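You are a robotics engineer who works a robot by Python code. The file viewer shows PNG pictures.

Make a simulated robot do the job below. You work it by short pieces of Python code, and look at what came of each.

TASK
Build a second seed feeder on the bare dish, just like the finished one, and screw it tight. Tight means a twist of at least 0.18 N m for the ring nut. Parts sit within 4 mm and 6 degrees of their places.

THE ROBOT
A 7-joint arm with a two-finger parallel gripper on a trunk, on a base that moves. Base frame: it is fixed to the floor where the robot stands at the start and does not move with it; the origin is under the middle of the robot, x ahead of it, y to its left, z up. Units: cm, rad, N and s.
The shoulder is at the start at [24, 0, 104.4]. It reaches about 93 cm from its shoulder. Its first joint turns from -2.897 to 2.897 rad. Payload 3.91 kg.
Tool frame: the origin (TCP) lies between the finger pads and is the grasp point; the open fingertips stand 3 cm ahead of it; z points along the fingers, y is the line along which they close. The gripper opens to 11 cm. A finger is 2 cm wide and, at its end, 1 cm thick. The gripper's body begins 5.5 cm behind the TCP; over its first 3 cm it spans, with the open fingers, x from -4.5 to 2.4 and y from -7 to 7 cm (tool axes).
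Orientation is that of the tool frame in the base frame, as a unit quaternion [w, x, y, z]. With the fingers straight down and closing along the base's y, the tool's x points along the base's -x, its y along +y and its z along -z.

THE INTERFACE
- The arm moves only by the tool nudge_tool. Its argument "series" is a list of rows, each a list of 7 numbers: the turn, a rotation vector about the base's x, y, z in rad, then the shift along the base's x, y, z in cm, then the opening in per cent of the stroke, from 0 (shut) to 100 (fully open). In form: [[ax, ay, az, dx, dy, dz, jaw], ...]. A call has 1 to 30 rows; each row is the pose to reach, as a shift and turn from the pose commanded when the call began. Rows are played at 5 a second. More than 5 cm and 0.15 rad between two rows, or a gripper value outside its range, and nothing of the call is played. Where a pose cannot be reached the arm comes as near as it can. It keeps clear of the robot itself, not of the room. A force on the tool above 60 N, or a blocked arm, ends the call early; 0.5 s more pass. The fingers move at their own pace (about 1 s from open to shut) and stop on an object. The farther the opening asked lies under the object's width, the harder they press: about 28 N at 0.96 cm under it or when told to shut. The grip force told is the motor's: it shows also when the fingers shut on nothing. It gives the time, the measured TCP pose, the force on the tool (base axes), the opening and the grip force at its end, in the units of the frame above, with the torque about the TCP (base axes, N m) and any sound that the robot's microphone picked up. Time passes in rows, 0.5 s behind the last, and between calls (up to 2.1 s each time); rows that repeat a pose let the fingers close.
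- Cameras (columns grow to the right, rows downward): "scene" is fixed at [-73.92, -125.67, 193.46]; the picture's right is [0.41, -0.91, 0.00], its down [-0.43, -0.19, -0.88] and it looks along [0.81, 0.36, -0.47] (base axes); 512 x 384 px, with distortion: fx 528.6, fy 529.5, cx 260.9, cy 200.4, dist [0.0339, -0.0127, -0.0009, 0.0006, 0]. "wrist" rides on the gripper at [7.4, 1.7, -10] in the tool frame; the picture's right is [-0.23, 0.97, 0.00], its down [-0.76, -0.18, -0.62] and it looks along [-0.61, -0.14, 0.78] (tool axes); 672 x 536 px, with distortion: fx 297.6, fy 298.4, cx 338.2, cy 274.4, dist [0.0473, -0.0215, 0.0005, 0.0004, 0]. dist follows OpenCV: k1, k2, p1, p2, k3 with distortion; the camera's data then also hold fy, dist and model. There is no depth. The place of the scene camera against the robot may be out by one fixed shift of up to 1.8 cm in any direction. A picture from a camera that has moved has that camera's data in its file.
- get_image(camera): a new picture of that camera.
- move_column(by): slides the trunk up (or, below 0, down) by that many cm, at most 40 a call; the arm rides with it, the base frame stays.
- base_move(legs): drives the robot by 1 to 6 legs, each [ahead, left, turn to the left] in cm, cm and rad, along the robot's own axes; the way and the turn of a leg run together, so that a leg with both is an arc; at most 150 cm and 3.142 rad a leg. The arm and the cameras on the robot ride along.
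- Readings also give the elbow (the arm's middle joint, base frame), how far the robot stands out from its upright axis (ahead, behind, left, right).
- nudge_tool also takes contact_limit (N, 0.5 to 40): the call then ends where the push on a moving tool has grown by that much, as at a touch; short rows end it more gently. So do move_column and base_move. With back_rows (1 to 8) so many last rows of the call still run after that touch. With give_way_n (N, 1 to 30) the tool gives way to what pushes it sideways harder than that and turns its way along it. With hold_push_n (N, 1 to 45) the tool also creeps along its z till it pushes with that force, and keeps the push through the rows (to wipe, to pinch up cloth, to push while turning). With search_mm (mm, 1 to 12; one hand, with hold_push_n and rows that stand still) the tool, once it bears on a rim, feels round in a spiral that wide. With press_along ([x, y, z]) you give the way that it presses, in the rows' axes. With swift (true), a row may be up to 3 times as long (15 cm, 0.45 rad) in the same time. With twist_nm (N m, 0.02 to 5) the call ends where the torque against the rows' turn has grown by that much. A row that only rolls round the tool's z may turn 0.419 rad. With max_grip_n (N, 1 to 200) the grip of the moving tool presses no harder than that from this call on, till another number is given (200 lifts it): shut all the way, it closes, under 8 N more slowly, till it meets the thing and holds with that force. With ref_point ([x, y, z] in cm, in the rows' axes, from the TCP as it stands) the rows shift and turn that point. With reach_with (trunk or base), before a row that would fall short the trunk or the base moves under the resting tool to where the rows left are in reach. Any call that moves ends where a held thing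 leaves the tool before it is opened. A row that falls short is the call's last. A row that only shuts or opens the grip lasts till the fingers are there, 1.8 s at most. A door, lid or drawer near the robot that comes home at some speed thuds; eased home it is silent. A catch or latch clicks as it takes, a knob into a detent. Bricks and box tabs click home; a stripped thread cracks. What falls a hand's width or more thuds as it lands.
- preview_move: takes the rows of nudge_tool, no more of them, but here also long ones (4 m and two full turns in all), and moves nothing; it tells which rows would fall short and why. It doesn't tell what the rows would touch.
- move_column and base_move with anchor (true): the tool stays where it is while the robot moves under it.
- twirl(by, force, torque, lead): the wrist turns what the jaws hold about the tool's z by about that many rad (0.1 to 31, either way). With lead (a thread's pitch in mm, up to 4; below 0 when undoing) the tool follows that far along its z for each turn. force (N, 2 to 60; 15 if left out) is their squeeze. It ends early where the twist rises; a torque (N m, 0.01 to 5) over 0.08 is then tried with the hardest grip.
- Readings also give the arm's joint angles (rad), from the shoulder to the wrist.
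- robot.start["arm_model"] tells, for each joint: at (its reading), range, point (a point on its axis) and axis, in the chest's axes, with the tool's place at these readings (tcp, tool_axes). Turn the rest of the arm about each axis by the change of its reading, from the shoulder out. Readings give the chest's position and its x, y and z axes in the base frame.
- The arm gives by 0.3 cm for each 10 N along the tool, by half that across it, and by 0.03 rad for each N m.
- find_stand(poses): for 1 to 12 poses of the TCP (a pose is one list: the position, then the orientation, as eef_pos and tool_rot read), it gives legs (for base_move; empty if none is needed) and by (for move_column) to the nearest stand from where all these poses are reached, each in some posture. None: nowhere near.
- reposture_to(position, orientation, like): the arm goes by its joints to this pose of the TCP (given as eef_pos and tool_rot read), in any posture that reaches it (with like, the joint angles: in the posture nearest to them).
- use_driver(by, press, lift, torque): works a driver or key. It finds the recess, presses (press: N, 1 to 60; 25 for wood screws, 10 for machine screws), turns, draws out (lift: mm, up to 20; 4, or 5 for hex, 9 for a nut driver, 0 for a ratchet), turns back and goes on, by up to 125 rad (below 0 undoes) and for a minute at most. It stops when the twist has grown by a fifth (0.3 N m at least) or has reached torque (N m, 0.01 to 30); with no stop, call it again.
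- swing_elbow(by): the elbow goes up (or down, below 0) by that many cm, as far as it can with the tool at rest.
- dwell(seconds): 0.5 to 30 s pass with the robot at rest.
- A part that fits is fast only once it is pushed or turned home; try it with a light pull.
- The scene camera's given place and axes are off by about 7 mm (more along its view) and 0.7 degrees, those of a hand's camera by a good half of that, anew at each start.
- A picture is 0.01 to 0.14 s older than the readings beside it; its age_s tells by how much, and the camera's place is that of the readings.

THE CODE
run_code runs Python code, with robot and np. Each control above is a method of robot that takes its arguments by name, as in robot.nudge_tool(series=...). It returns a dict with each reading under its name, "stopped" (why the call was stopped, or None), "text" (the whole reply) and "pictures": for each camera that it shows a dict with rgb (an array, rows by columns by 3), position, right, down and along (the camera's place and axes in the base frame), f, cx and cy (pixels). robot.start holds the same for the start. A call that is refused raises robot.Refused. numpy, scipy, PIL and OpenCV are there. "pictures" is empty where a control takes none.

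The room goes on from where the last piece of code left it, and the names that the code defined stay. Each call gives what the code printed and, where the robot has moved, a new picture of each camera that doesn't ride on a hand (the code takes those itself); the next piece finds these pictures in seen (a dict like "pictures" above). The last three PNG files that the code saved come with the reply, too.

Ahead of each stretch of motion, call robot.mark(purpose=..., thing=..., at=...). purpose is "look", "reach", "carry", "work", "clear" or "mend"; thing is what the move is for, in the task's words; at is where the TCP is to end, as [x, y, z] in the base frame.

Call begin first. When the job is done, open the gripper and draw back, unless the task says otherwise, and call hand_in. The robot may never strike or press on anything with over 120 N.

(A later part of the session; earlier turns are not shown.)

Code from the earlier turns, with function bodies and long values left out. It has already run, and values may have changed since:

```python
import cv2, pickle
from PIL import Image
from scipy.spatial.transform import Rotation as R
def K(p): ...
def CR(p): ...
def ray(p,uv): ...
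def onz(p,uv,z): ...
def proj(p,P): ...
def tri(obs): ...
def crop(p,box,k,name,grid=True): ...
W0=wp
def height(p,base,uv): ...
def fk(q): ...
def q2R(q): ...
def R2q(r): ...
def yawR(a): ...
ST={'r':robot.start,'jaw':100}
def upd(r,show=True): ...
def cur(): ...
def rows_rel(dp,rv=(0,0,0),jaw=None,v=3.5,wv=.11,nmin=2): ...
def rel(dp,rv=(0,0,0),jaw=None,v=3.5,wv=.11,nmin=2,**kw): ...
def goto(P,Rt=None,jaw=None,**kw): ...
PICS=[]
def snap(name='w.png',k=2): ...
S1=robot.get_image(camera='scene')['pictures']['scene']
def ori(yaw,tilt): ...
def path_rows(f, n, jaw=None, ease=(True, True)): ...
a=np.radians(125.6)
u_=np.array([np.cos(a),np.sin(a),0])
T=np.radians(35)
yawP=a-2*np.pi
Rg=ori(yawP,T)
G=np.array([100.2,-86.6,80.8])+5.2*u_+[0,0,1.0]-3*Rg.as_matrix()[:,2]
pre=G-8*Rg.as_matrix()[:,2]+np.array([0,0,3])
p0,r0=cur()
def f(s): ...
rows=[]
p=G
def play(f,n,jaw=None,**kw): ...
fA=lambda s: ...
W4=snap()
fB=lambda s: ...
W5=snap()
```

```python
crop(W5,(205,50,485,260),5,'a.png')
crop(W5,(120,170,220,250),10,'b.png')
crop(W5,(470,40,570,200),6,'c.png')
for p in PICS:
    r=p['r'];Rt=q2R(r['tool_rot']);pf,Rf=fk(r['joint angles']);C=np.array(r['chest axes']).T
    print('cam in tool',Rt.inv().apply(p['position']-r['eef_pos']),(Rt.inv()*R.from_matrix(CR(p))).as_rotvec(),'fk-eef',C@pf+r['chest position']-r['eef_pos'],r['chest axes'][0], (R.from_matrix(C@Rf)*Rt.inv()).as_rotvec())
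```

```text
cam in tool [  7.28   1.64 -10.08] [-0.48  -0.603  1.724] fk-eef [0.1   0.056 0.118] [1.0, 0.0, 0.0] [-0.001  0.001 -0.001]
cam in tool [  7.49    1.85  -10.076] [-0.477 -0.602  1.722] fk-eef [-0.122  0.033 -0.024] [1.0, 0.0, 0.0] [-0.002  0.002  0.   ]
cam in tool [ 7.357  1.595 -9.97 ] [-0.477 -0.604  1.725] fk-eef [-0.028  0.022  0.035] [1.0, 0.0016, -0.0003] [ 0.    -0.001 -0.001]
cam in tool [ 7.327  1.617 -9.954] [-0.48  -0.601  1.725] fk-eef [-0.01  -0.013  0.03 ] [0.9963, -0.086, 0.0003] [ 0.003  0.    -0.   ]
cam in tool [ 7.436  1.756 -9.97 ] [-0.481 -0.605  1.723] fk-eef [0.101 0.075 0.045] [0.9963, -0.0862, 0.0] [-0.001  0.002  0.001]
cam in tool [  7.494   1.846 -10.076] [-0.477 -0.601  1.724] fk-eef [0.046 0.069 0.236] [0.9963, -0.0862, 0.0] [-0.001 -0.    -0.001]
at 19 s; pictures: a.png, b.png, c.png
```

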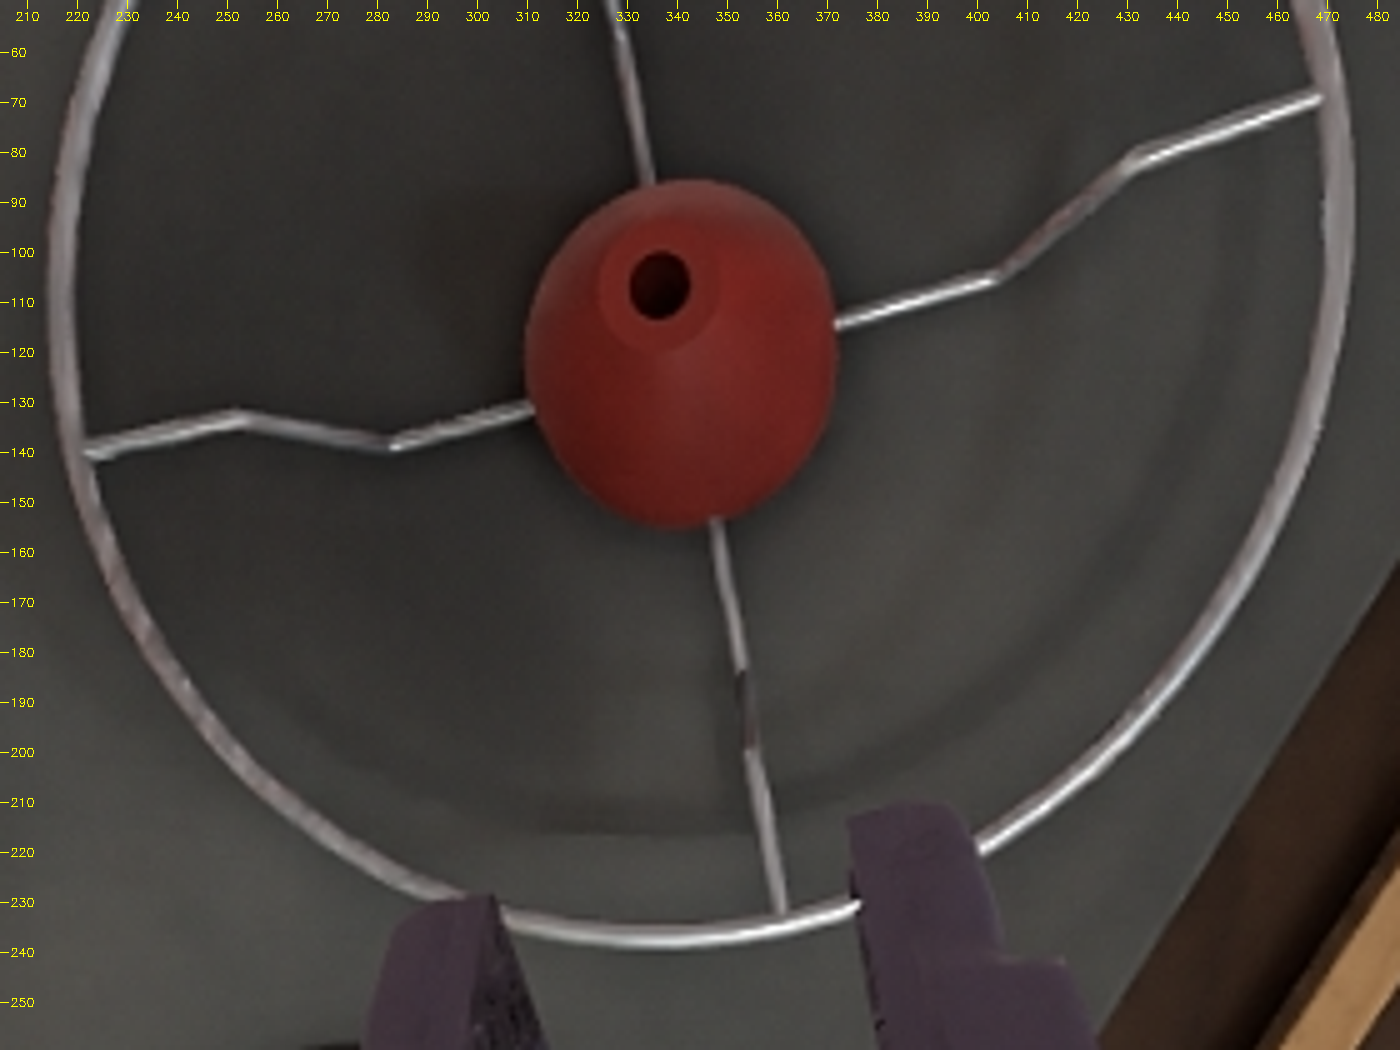

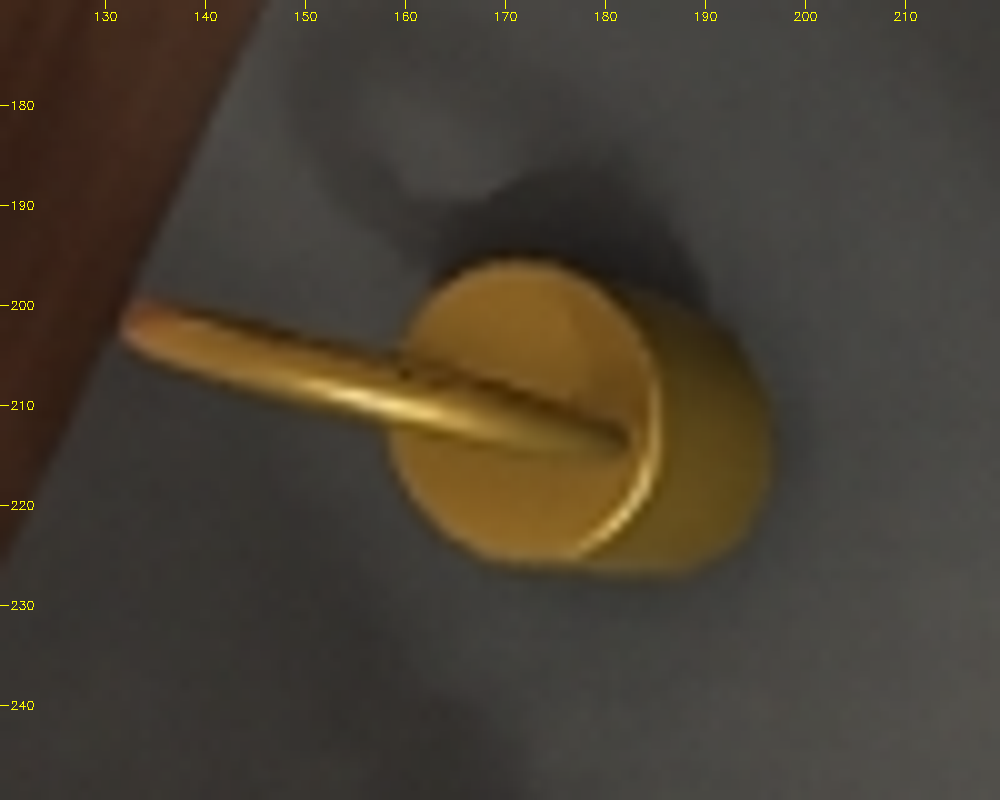

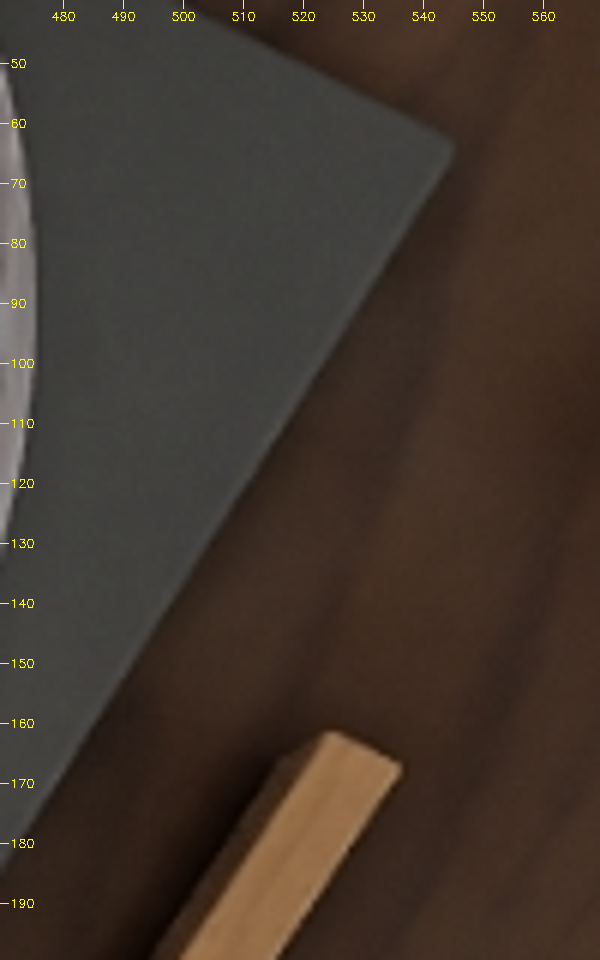

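```python
from scipy.optimize import least_squares
T0=np.array([7.4,1.71,-10.02]);RC0=R.from_rotvec([-0.4785,-0.6027,1.724])
def toolpose(p):
    r=p['r'];Rt=q2R(r['tool_rot']);pf,Rf=fk(r['joint angles']);C=np.array(r['chest axes']).T
    Rm=R.concatenate([Rt,R.from_matrix(C@Rf),R.from_matrix(CR(p))*RC0.inv()]).mean()
    P=(np.array(r['eef_pos'])+(C@pf+r['chest position'])+(p['position']-Rm.apply(T0)))/3
    return P,Rm
KK=K(W0);DD=np.array(W0['dist'],float)
def pc(c):
    c=np.atleast_2d(c);x=c[:,0]/c[:,2];y=c[:,1]/c[:,2];r2=x*x+y*y;k=1+DD[0]*r2+DD[1]*r2*r2
    xd=x*k+2*DD[2]*x*y+DD[3]*(r2+2*x*x);yd=y*k+DD[2]*(r2+2*y*y)+2*DD[3]*x*y
    return np.c_[KK[0,0]*xd+KK[0,2],KK[1,1]*yd+KK[1,2]]
OBS={
'rodbase':{0:(259.5,359.5),1:(303.7,232.7),2:(338.6,205.6)},
'rodtop':{1:(291.9,300.0),2:(338.1,269.3)},
'roofhole':{1:(48.0,333.5),2:(63.3,316.4),3:(209.9,202.6),4:(370.3,155.3)},
'conehole':{2:(12.3,333.0),3:(137.6,239.0),4:(562.2,113.0),5:(336.5,106.7)},
'L_low':{1:(30.5,348.0),2:(43.5,333.6),3:(170.8,244.6),4:(521.0,73.0),5:(282.5,138.2)},
'L_up':{1:(32.0,358),2:(45.0,343.8),3:(175.3,255),4:(524.2,47.8),5:(252.3,132.6)},
'L_ring':{1:(42.3,362.5),2:(55.3,348.8),3:(187.5,261.8),4:(511.2,19.3),5:(219.8,140.6)},
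'R_low':{3:(117.3,218.7),4:(569,159),5:(403.7,105.3)},
'R_up':{3:(100,219.7),4:(591.5,173),5:(431,81.6)},
'R_ring':{3:(82.7,213.3),4:(605.5,194.6),5:(471.3,68.0)},
'F_ring':{2:(8.0,351.5),3:(127.5,270.2),4:(667.3,36)},
'N_ring':{1:(5.3,330.3),2:(18.3,313.7),3:(151,202.4),4:(470.2,181.3),5:(361.2,234.4)},
'N_up':{3:(148,212.3),4:(492.5,163.3),5:(354.8,200)},
'N_low':{4:(499.7,152.3),5:(353,184.3)},
'matc':{1:(68.3,297.6),2:(85,279.2),3:(238.5,145.5),4:(302.5,216.3)},
'matc2':{3:(55,188),4:(611.7,234),5:(545.5,63.5)},
'tblc':{0:(481,261),1:(586,68),2:(657.5,19.3)},
}
FING=[(-5.5,(226,244.3)),(5.5,(463.3,193)),(-3.3,(270.7,236)),(3.3,(411.7,205)),(-1.62,(303.3,228.5)),(1.62,(374,213.5))]
def BA(OBS,extra=None,verbose=True):
    ids=sorted({i for o in OBS.values() for i in o});TP={i:toolpose(PICS[i]) for i in ids};names=list(OBS)
    X0=np.array([tri([(PICS[i],uv) for i,uv in OBS[k].items()])[0] for k in names])
    def un(x):
        t=T0+x[:3];Rc=R.from_rotvec(x[3:6])*RC0;fx=x[6:8];d=x[8:8+6*len(ids)].reshape(-1,6);X=dict(zip(names,x[8+6*len(ids):].reshape(-1,3)))
        cams={}
        for j,i in enumerate(ids):
            Rt=R.from_rotvec(d[j,3:])*TP[i][1];cams[i]=(TP[i][0]+d[j,:3]+Rt.apply(t),(Rt*Rc).as_matrix())
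        return t,Rc,fx,d,X,cams
    def res(x):
        t,Rc,fx,d,X,cams=un(x)
        e=[x[:3]/.3,x[3:6]/.006,(fx-[.85,2.95])/[.2,.1],(d/[.05,.05,.05,.001,.001,.001]).ravel()]
        for k in names:
            for i,uv in OBS[k].items(): e.append((pc((X[k]-cams[i][0])@cams[i][1])[0]-uv)/.5)
        for y,uv in FING: e.append((pc(Rc.inv().apply(np.array([fx[0],y,fx[1]])-t))[0]-uv)/1.0)
        if extra: e.append(extra(X))
        return np.concatenate(e)
    s=least_squares(res,np.r_[np.zeros(6),.85,2.95,np.zeros(6*len(ids)),X0.ravel()],x_scale='jac',loss='soft_l1',f_scale=2)
    t,Rc,fx,d,X,cams=un(s.x);cov=np.linalg.inv(s.jac.T@s.jac)
    if verbose:
        print('cost',s.cost,len(s.fun)-len(s.x),'dt',s.x[:3],'dr',s.x[3:6]*57.3,'fx',fx,'sd',np.sqrt(np.diag(cov))[:8]);print(d*[1,1,1,1000,1000,1000])
        for k in names: print(k,X[k],[round(float(np.linalg.norm(pc((X[k]-cams[i][0])@cams[i][1])[0]-uv)),1) for i,uv in OBS[k].items()])
        print([ (pc(Rc.inv().apply(np.array([fx[0],y,fx[1]])-t))[0]-uv).round(1).tolist() for y,uv in FING])
    return t,Rc,X,cams
TC,RC,X,CAMS=BA(OBS,extra=lambda X:(X['rodbase']-X['rodtop'])[:2]/.02)
```

```text
cost 27.46494794600175 83 dt [-0.069 -0.102  0.716] dr [0.314 0.103 0.282] fx [0.958 2.859] sd [0.104 0.026 0.111 0.001 0.002 0.001 0.084 0.102]
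[[ 0.012  0.03   0.04   0.643 -0.588 -0.036]
 [-0.004 -0.015 -0.004 -0.924 -0.074 -0.031]
 [-0.015 -0.023 -0.028 -0.267  0.479  0.156]
 [-0.009  0.029  0.006  0.11   0.098  0.162]
 [ 0.004 -0.054 -0.039 -0.168 -0.13  -0.433]
 [ 0.013  0.03   0.025  0.025 -0.032  0.152]]
rodbase [86.294 -2.349 81.017] [0.4, 0.6, 0.3]
rodtop [ 86.294  -2.347 100.296] [0.2, 0.1]
roofhole [ 97.299 -69.454  84.188] [0.0, 0.2, 0.1, 0.1]
conehole [ 99.758 -86.812  83.644] [0.3, 0.6, 0.4, 0.2]
L_low [103.68  -83.838  81.181] [0.5, 0.4, 0.3, 0.6, 0.6]
L_up [105.129 -82.889  83.275] [0.3, 0.3, 0.2, 0.3, 0.3]
L_ring [107.136 -81.355  83.591] [0.1, 0.4, 0.1, 0.4, 0.4]
R_low [ 95.739 -89.682  81.116] [0.1, 0.2, 0.1]
R_up [ 94.408 -90.773  83.208] [0.2, 0.1, 0.1]
R_ring [ 92.342 -92.127  83.737] [0.3, 0.2, 0.2]
F_ring [105.164 -94.123  83.657] [0.4, 0.3, 0.2]
N_ring [ 94.332 -79.385  83.701] [0.3, 0.7, 0.1, 0.4, 0.1]
N_up [ 95.853 -81.484  83.277] [0.2, 0.2, 0.2]
N_low [ 96.814 -82.79   81.299] [0.0, 0.0]
matc [ 91.051 -61.289  80.457] [0.8, 0.1, 1.4, 0.5]
matc2 [ 87.611 -96.012  80.623] [0.1, 0.3, 0.1]
tblc [70.581 44.263 80.088] [1.5, 0.3, 0.6]
[[0.8, -0.1], [0.3, 0.9], [-0.8, -0.8], [-0.7, 0.3], [0.6, -0.4], [-1.0, -0.0]]
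at 19 s; pictures: none, as the robot has not moved
```

```python
from scipy.ndimage import map_coordinates,gaussian_filter
def mk(p,pos,M):
    q=dict(p);q['position']=np.array(pos);q['right'],q['down'],q['along']=M.T;return q
def cal(i,use=True):
    p=PICS[i]
    if i<0:i+=len(PICS)
    if use and i in CAMS: return mk(p,*CAMS[i])
    P,Rt=toolpose(p);return mk(p,P+Rt.apply(TC),(Rt*RC).as_matrix())
def intool(i): return mk(PICS[i],TC,RC.as_matrix())
def pj(p,P): return pc((np.atleast_2d(P)-p['position'])@CR(p))
def circ(c,r,a,Rm=None):
    v=np.c_[r*np.cos(a),r*np.sin(a),0*a]
    return np.array(c)+(v if Rm is None else Rm.apply(v))
def edges(p,c,r,a,w=2.5,Rm=None,thr=4,chan=None,sign=0):
    uv=pj(p,circ(c,r,a,Rm));t=pj(p,circ(c,r,a+.01,Rm))-uv;t/=np.linalg.norm(t,axis=1)[:,None];n=np.c_[t[:,1],-t[:,0]]
    o=pj(p,circ(c,r*1.02,a,Rm))-uv;n*=np.sign((n*o).sum(1))[:,None]
    s=np.arange(-w,w+.01,.1);im=p['rgb'].astype(float);out=[]
    if chan is not None: im=(im@np.array(chan,float))[:,:,None]
    for j in range(len(a)):
        if not(3<uv[j,0]<668 and 3<uv[j,1]<532): continue
        def smp(ss):
            q=uv[j]+ss[:,None]*n[j]
            return np.array([sum(map_coordinates(im[:,:,k],[q[:,1]+e*t[j,1],q[:,0]+e*t[j,0]],order=1) for e in(-.8,0,.8))/3 for k in range(im.shape[2])])
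        dd=smp(s+.7)-smp(s-.7);g=np.linalg.norm(dd,axis=0) if sign==0 else sign*dd.sum(0)
        g=gaussian_filter(g,3,mode='nearest');m=g.argmax()
        if 0<m<len(s)-1 and g[m]>thr: out.append((a[j],*(uv[j]+s[m]*n[j]),*n[j]))
    return np.array(out).reshape(-1,5)
def fitc(views,c,r,fix={},w=2.5,it=3,**kw):
    x=np.r_[c,r].astype(float)
    for k,v in fix.items(): x[k]=v
    for _ in range(it):
        E=[(p,edges(p,x[:3],x[3],np.radians(np.array(a,float)),w,**kw)) for p,a in views]
        def res(y): return np.concatenate([((pj(p,circ(y[:3],y[3],e[:,0]))-e[:,1:3])*e[:,3:]).sum(1) for p,e in E if len(e)]+[[1e3*(y[k]-v)] for k,v in fix.items()])
        s=least_squares(res,x,loss='soft_l1',f_scale=.3);x=s.x;w=max(1.5,w*.6)
    return x,round(float(np.median(abs(s.fun))),2),[len(e) for p,e in E]
def over(p,box,k,name,curves):
    im=crop(p,box,k,name)
    for P in curves:
        uv=(pj(p,P)-box[:2]+.5)*k
        for q in uv:
            if np.all(np.abs(q)<1e4): cv2.circle(im,(int(round(q[0])),int(round(q[1]))),1,(0,255,255),-1)
    Image.fromarray(im).save(name)
AA=np.arange(0,360,6);AR=np.radians(AA)
C0,C1,C2=cal(0),cal(1),cal(2)
half=np.r_[110:250:5]
V=[(C0,half),(C1,AA),(C2,AA)]
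o=fitc(V,[86.3,-2.35,82.8],7.5);print('dish outer',o)
i_=fitc(V,o[0][:3],6.85,w=1.5);print('dish inner',i_)
fl=fitc([(C1,np.r_[-110:110:5]),(C2,np.r_[-110:110:5])],[86.3,-2.35,80.9],6.15,fix={2:80.9},thr=2);print('floor',fl)
over(C2,(290,160,390,280),9,'a.png',[circ(x[0][:3],x[0][3],AR) for x in(o,i_,fl)])
F=[]
for a,b,c0 in [((419.5,162),(474.3,123),(351,324.3)),((504,158),(566.5,117.3),(421.5,322.5)),((410.7,233.7),(455,205.3),None),((488.8,168.7),(547.8,130.5),(410.6,328)),((473.5,172.3),(528.5,136.3),(401.5,323.5)),((426,212),(472,182),(365,347))]:
    F.append(tri([(C1,a),(C2,b)]+([(C0,c0)] if c0 else [])));print(*F[-1])
fc=(F[1][0]+F[2][0])/2;print(fc)
rf=fitc([(C1,np.r_[-130:10:5]),(C2,np.r_[60:270:5])],[fc[0],fc[1],97],5.6,w=5,it=4,chan=[-1,1,0],sign=-1);print('fin roof',rf)
print('nut top',height(C2,rf[0],(570.5,215)),'ring top',height(C2,rf[0],(595,227.5)))
C3,C4,C5=cal(3),cal(4),cal(5)
rr=fitc([(C3,AA),(C4,AA),(C5,np.r_[-80:60:5]),(C2,np.r_[0:200:5])],[97.3,-69.45,81.3],5.6,w=3,chan=[-1,1,0],sign=-1);print('roof rim',rr)
print('knob',fitc([(C4,np.r_[-90:60:5])],[97.3,-69.45,84.19],1.4,fix={2:84.19,0:97.3,1:-69.454}))
print('roofhole',fitc([(C4,AA)],[97.3,-69.45,84.19],.45,fix={2:84.19}))
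print('conehole',fitc([(C4,AA),(C5,AA)],X['conehole'],.45))
print('conebase',fitc([(C4,np.r_[40:200:5]),(C5,np.r_[40:220:5]),(C3,np.r_[40:180:5])],[99.75,-86.8,80.7],2.4,fix={0:99.75,1:-86.8},chan=[1,-1,0],sign=-1))
over(C2,(440,90,672,300),5,'b.png',[circ(rf[0][:3],rf[0][3],AR)])
```

```text
dish outer (array([86.413, -2.413, 82.481,  7.587]), 0.1, [28, 60, 59])
dish inner (array([86.391, -2.401, 82.528,  6.972]), 0.13, [15, 50, 57])
floor (array([86.349, -2.406, 80.9  ,  6.195]), 0.1, [38, 40])
[76.977 20.233 83.565] [0.14, 0.06, 0.08]
[79.397 32.952 83.604] [0.03, 0.02, 0.01]
[89.652 17.684 83.705] [0.02, 0.02]
[80.725 30.894 83.351] [0.04, 0.02, 0.04]
[81.806 29.444 80.99 ] [0.08, 0.02, 0.06]
[87.311 21.207 81.09 ] [0.03, 0.02, 0.01]
[84.525 25.318 83.654]
fin roof (array([84.73 , 25.503, 96.138,  5.625]), 0.11, [28, 41])
nut top [ 84.644  25.589 100.351] ring top [ 84.319  25.904 103.911]
roof rim (array([ 97.316, -69.47 ,  81.569,   5.496]), 0.1, [60, 60, 23, 40])
knob (array([ 97.3  , -69.454,  84.19 ,   1.4  ]), 0.01, [30])
roofhole (array([ 97.301, -69.449,  84.19 ,   0.432]), 0.01, [60])
conehole (array([ 99.781, -86.824,  83.602,   0.442]), 0.1, [60, 60])
conebase (array([ 99.75 , -86.8  ,  80.943,   2.439]), 0.11, [32, 36, 28])
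at 19 s; pictures: a.png, b.png
```

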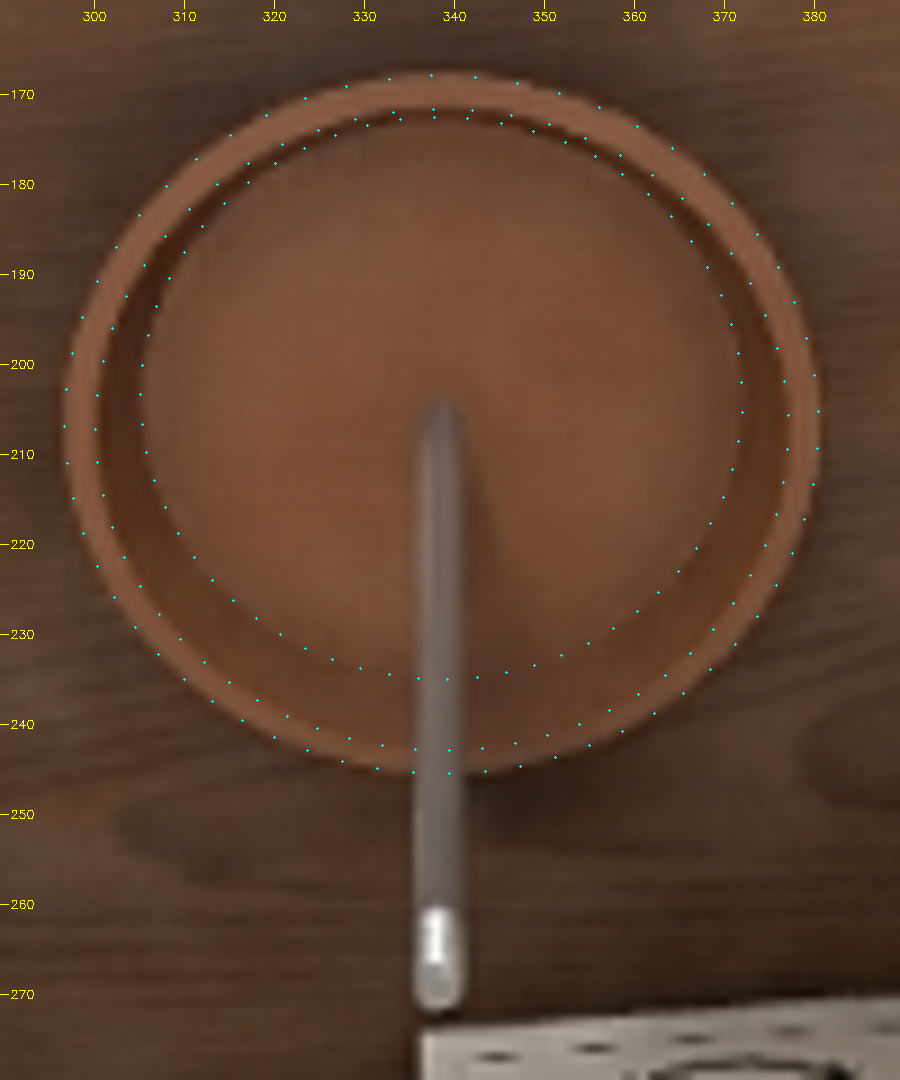

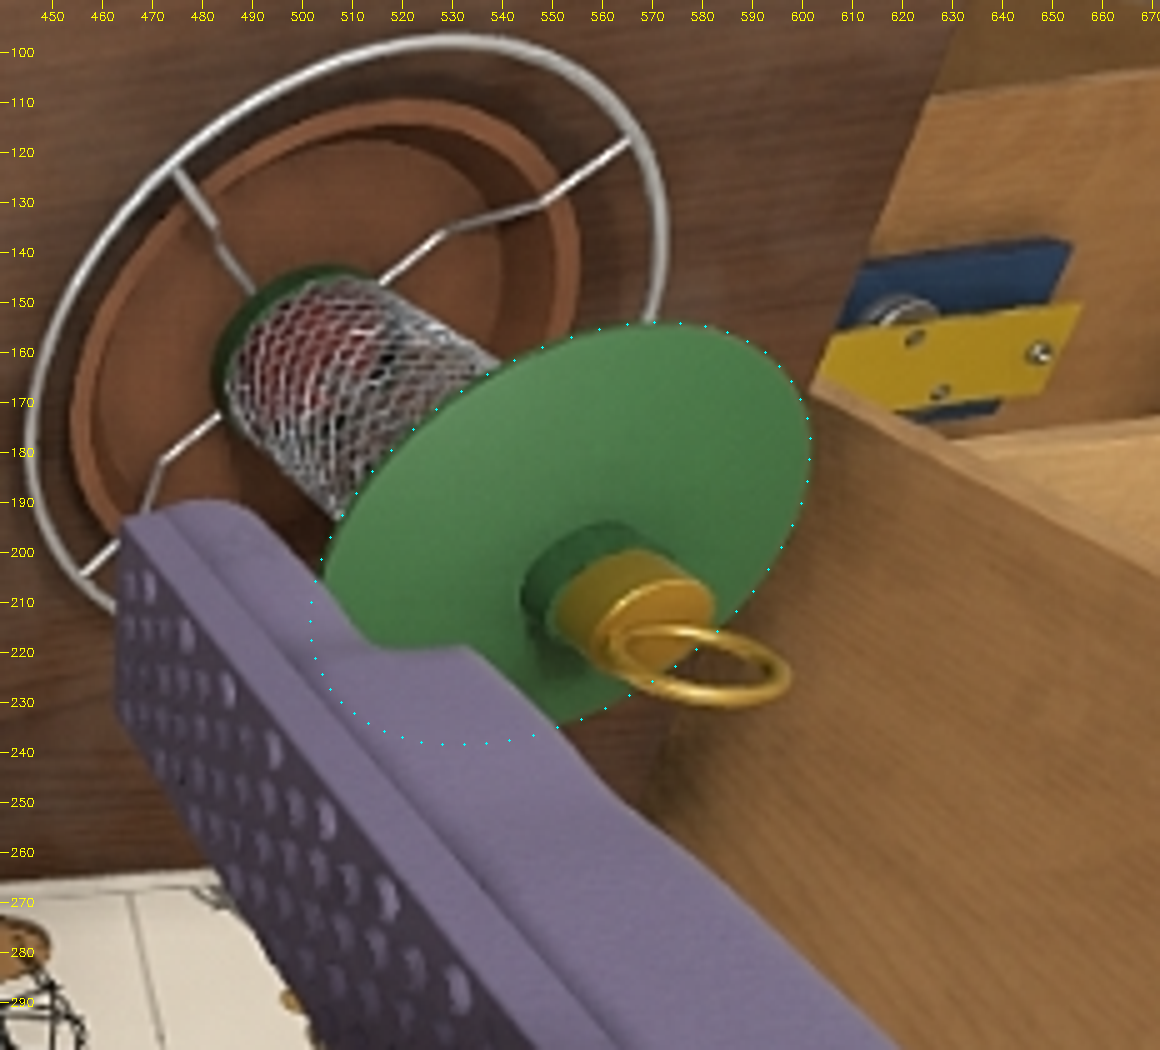

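```python
def cur():
    r=ST['r']
    if PICS[-1]['r'] is r: return toolpose(PICS[-1])
    Rt=q2R(r['tool_rot']);pf,Rf=fk(r['joint angles']);C=np.array(r['chest axes']).T
    return (np.array(r['eef_pos'])+C@pf+r['chest position'])/2,R.concatenate([Rt,R.from_matrix(C@Rf)]).mean()
a=np.radians(126.2);u_=np.array([np.cos(a),np.sin(a),0]);yawP=a-2*np.pi;Rg=ori(yawP,T)
PC=np.array([99.75,-86.78,0]);G=PC+6.5*u_+[0,0,84.12]
robot.mark(purpose='reach',thing='perch ring with the seed cone',at=G.round(1).tolist())
goto(G,Rg,jaw=18,v=1.6)
W6=snap();print(cur()[0],G)
C6=cal(6)
over(C6,(220,20,470,300),4,'a.png',[np.array([X[k] for k in X if k[0] in 'NLRFc'])])
P,Rt=cur()
for k in ['N_low','N_up','N_ring','conehole']: print(k,Rt.inv().apply(X[k]-P),pj(C6,X[k]))
```

```text
t 21.3 pos [95.98, -81.43, 84.04] rot [0.136, 0.85, -0.433, 0.268] F [0.6, -0.2, -0.5] M [0.03, 0.03, -0.02] w 1.89 g 0.1 stop None 
  q [1.255, 1.658, -2.025, 1.843, -2.29, 1.122, 1.742] elbow [58.94, -84.26, 117.07] chest [37.68, -48.76, 115.45] {}
pic 6 [ 94.52 -82.81  96.48]
[ 95.849 -81.465  84.062] [ 95.911 -81.535  84.12 ]
N_low [-0.24  -0.001  3.203] [[343.548 238.91 ]]
N_up [-0.436  0.008  0.654] [[345.272 274.379]]
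N_ring [-2.317  0.002 -1.179] [[355.581 336.363]]
conehole [ 5.188 -0.014  4.139] [[313.089 112.914]]
at 21 s; pictures: scene, w.png, a.png
```

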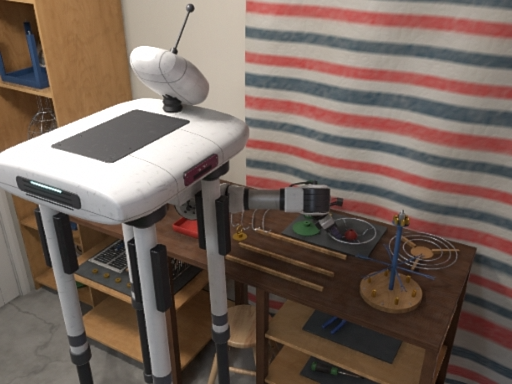

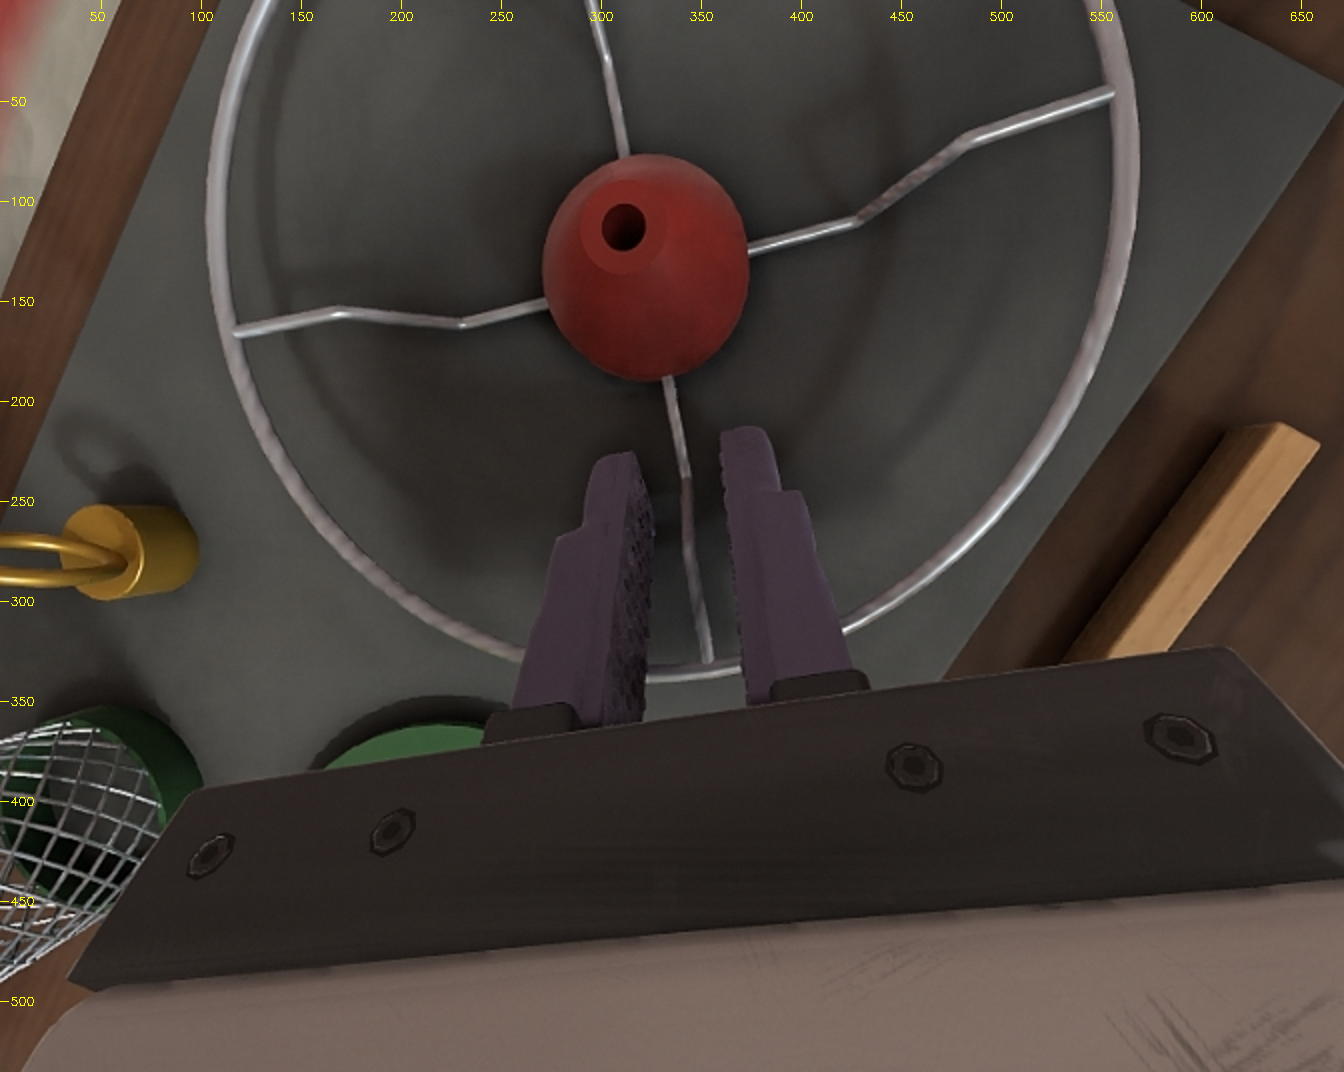

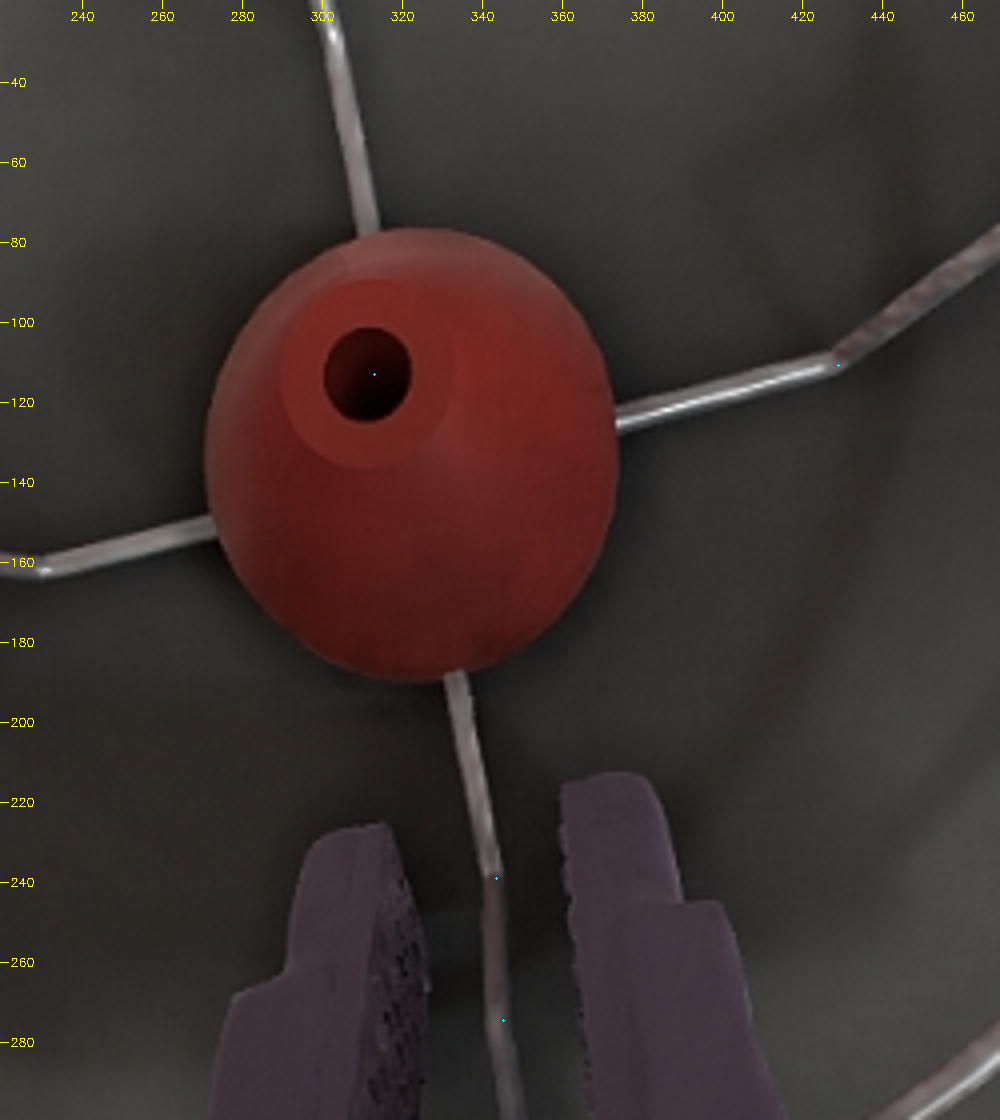

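```python
def grip(j,n=2,**kw):
    r=robot.nudge_tool(series=[[0,0,0,0,0,0,j]]*n,**kw);ST['jaw']=j;return upd(r)
grip(0)
W7=snap('a.png')
robot.mark(purpose='carry',thing='perch ring with the seed cone',at=[81.1,-6.2,84.3])
rel([0,0,8],v=2.5)
W8=snap('b.png')
```

```text
t 22.3 pos [95.99, -81.42, 84.07] rot [0.136, 0.85, -0.433, 0.268] F [0.5, 0.4, 0.4] M [0.02, -0.02, 0.04] w 0.25 g 27.8 stop None 
  q [1.255, 1.658, -2.025, 1.843, -2.29, 1.122, 1.742] elbow [58.94, -84.26, 117.07] chest [37.68, -48.76, 115.45] {}
pic 7 [ 94.52 -82.81  96.5 ]
t 23.8 pos [96.01, -81.52, 92.16] rot [0.137, 0.85, -0.434, 0.266] F [-0.5, -0.2, -0.1] M [0.03, 0.03, 0.0] w 0.25 g 28.2 stop None 
  q [1.293, 1.789, -1.908, 1.901, -2.121, 1.164, 1.669] elbow [57.43, -83.79, 122.39] chest [37.76, -48.79, 115.51] {}
pic 8 [ 94.87 -82.86 104.5 ]
at 24 s; pictures: scene, a.png, b.png
```

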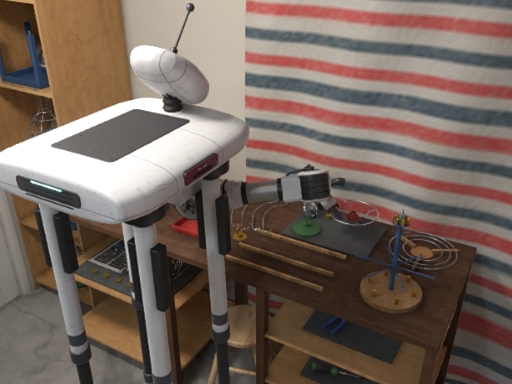

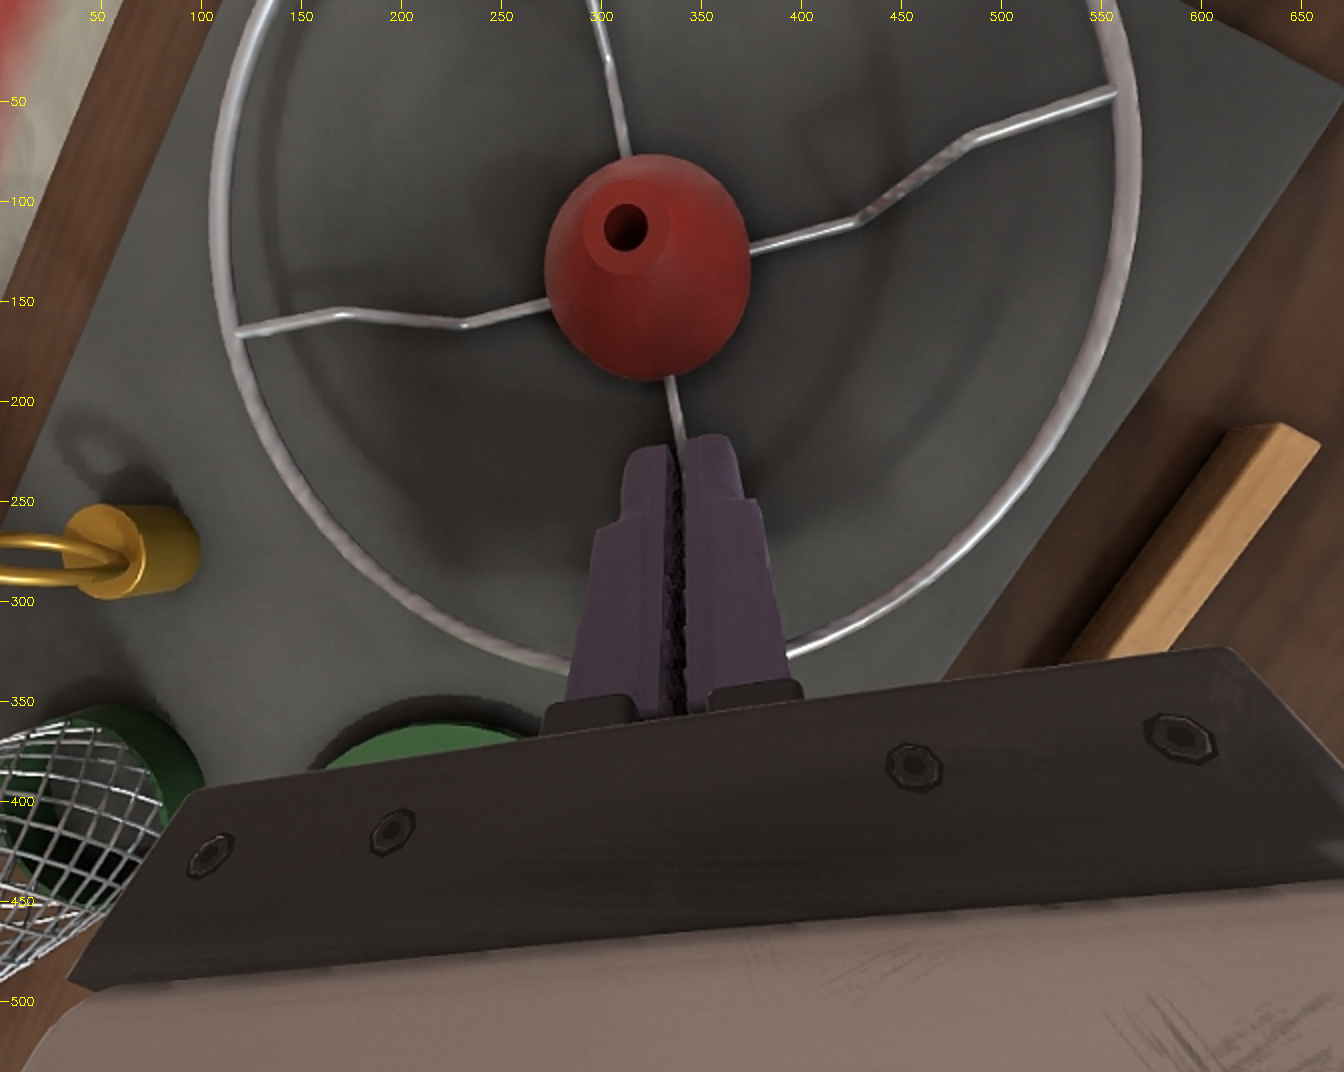

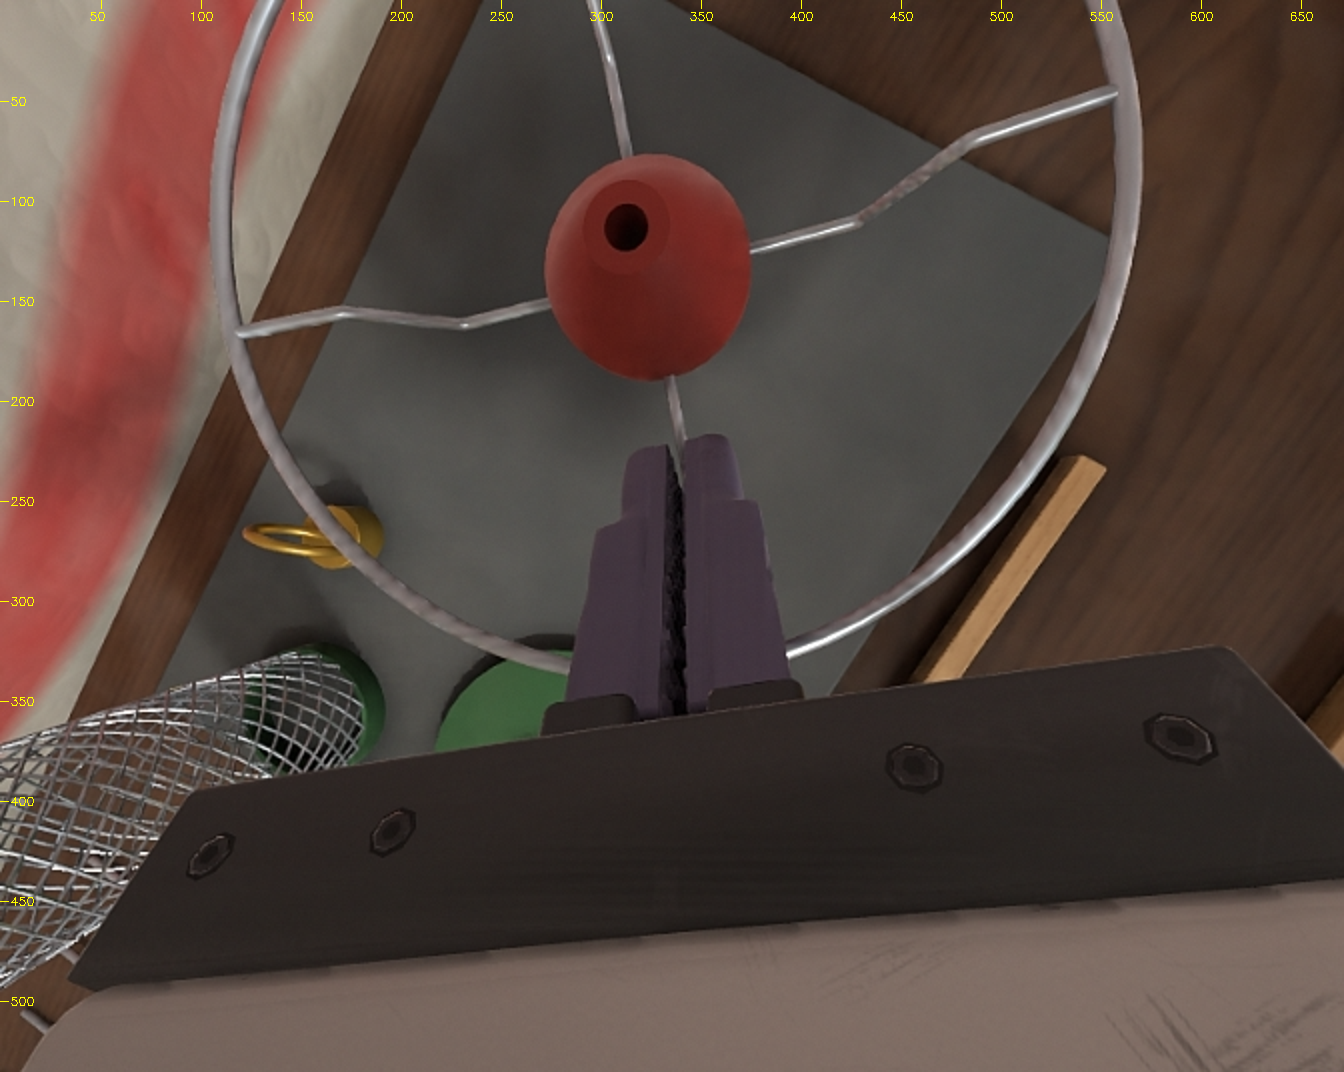

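```python
OBS['conehole'][6]=(311.4,113.2)
for k,uv in {'L_low':(230.5,161.3),'L_up':(170.5,156),'R_low':(427.8,110.3),'R_up':(484.3,68.7),'N_low':(342.3,238.3)}.items(): OBS[k][6]=uv
TC,RC,X,CAMS=BA(OBS,extra=lambda X:(X['rodbase']-X['rodtop'])[:2]/.02,verbose=False);print(TC)
# hub in the camera frame
C6=cal(6);C7=mk(PICS[7],*CAMS[6]);C8_=mk(PICS[8],*CAMS[6])
h6=fitc([(C6,AA)],X['conehole'],.44,fix={2:X['conehole'][2]});h8=fitc([(C8_,AA)],X['conehole'],.44,fix={2:X['conehole'][2]});print(h6,h8)
hub_c=(h8[0][:3]-[0,0,3.05]-C6['position'])@CR(C6);hub_t=TC+RC.apply(hub_c);up_t=RC.apply(np.array([0,0,1.])@CR(C6));print(hub_t,up_t)
def bez(pts,s):
    pts=[np.array(p,float) for p in pts]
    while len(pts)>1: pts=[a*(1-s)+b*s for a,b in zip(pts,pts[1:])]
    return pts[0]
P,Rt=cur();H0=P+Rt.apply(hub_t);print(H0)
def fC(s):
    r=R.from_rotvec([0,0,np.pi/2*s**1.5])*Rt
    return bez([H0,[96,-80,110],[102,-26,104],[91.0,-8.9,102.6]],s)-r.apply(hub_t),r
rows=np.array(path_rows(fC,30));print(np.linalg.norm(np.diff(rows[:,3:6],axis=0),axis=1).max())
print([ (fC(s)[0]+fC(s)[1].apply(hub_t)).round(0).tolist() for s in np.linspace(0,1,9)])
pv=robot.preview_move(series=rows.tolist())['text'];print(pv)
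if pv.startswith('every'):
    play(fC,30);W9=snap()
```

```text
[ 7.333  1.61  -9.307]
(array([ 99.771, -86.76 ,  83.712,   0.446]), 0.01, [60]) (array([ 99.723, -86.777,  83.712,   0.445]), 0.09, [60])
[ 3.448 -0.027  6.56 ] [ 0.573 -0.    -0.82 ]
[ 99.934 -86.796  88.688]
3.8645583972345303
[[100.0, -87.0, 89.0], [99.0, -82.0, 95.0], [98.0, -74.0, 100.0], [98.0, -64.0, 103.0], [98.0, -52.0, 104.0], [98.0, -39.0, 104.0], [96.0, -27.0, 104.0], [94.0, -17.0, 103.0], [91.0, -9.0, 103.0]]
every row is in reach
t 30.2 pos [85.7, -12.72, 105.93] rot [-0.091, 0.906, 0.297, 0.288] F [-0.1, -0.4, -1.2] M [-0.04, 0.06, 0.0] w 0.25 g 28.2 stop None 
  q [0.175, 1.838, -1.52, 2.096, -1.908, 1.29, 1.311] elbow [81.98, -55.23, 124.9] chest [37.61, -48.89, 115.42] {}
pic 9 [ 86.81 -13.95 118.37]
at 30 s; pictures: scene, w.png
```

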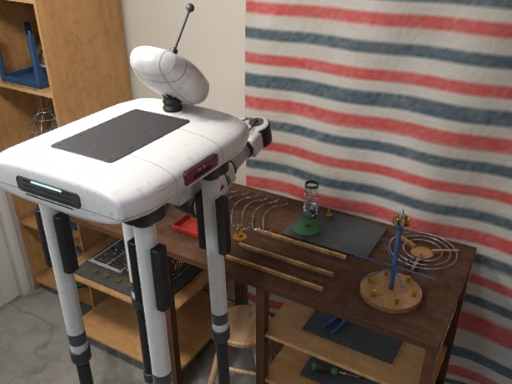

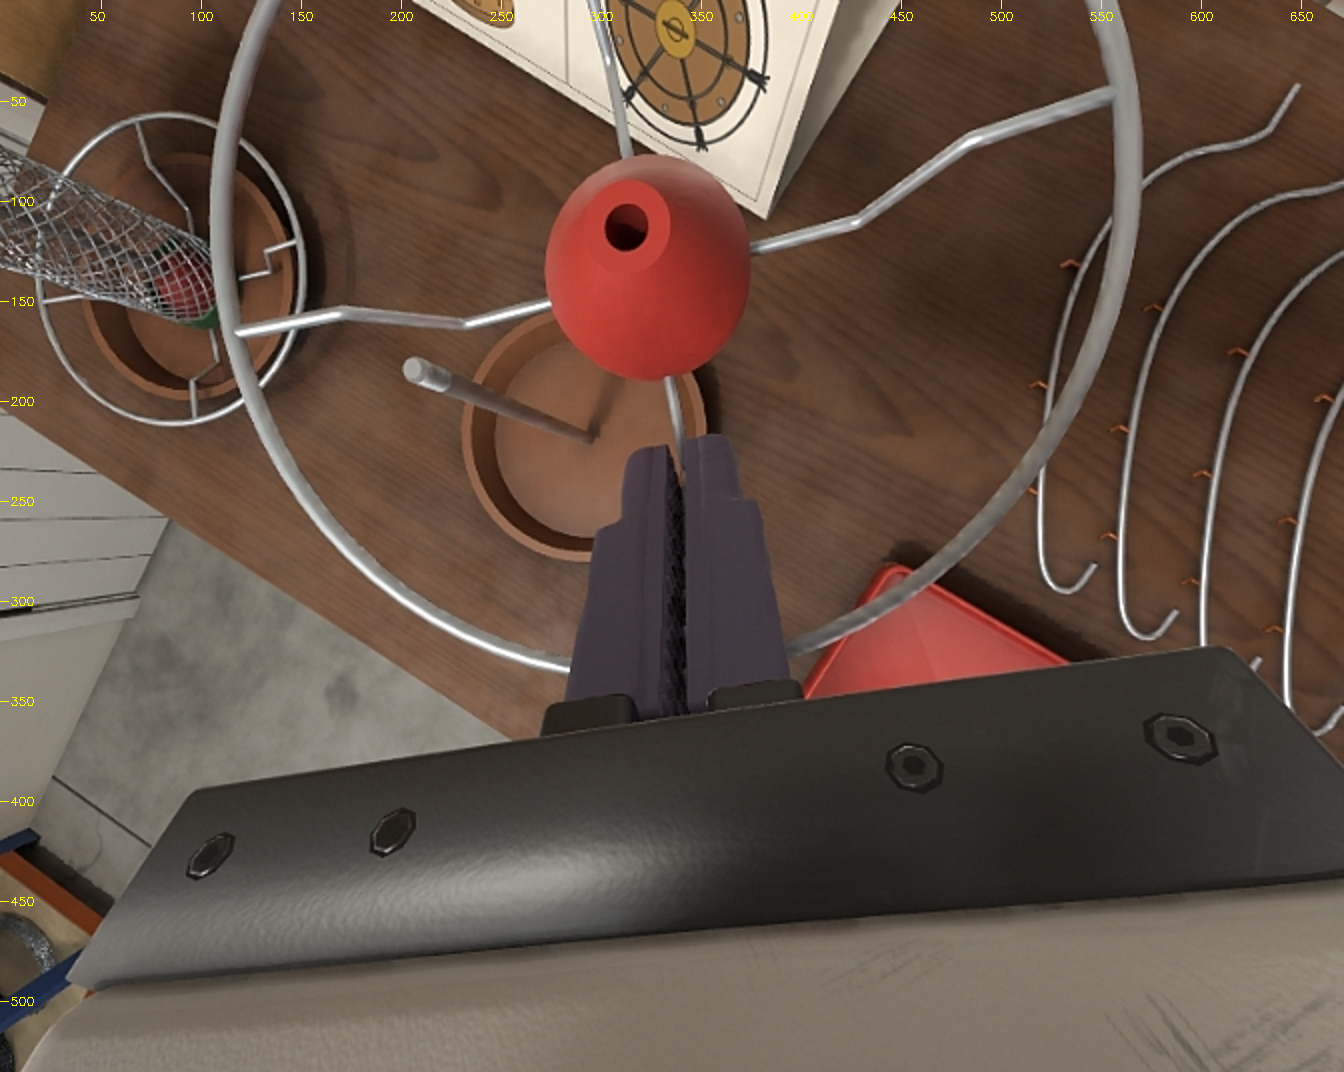

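```python
C9=cal(9)
over(C9,(190,150,360,290),7,'a.png',[np.array([X['rodtop'],X['rodbase']]),circ([86.4,-2.41,82.5],7.59,AR)])
crop(C9,(195,170,235,205),24,'b.png')
print(pj(C9,[X['rodtop'],X['rodbase']]))
```

```text
[[204.96  185.242]
 [293.743 220.183]]
at 30 s; pictures: a.png, b.png
```

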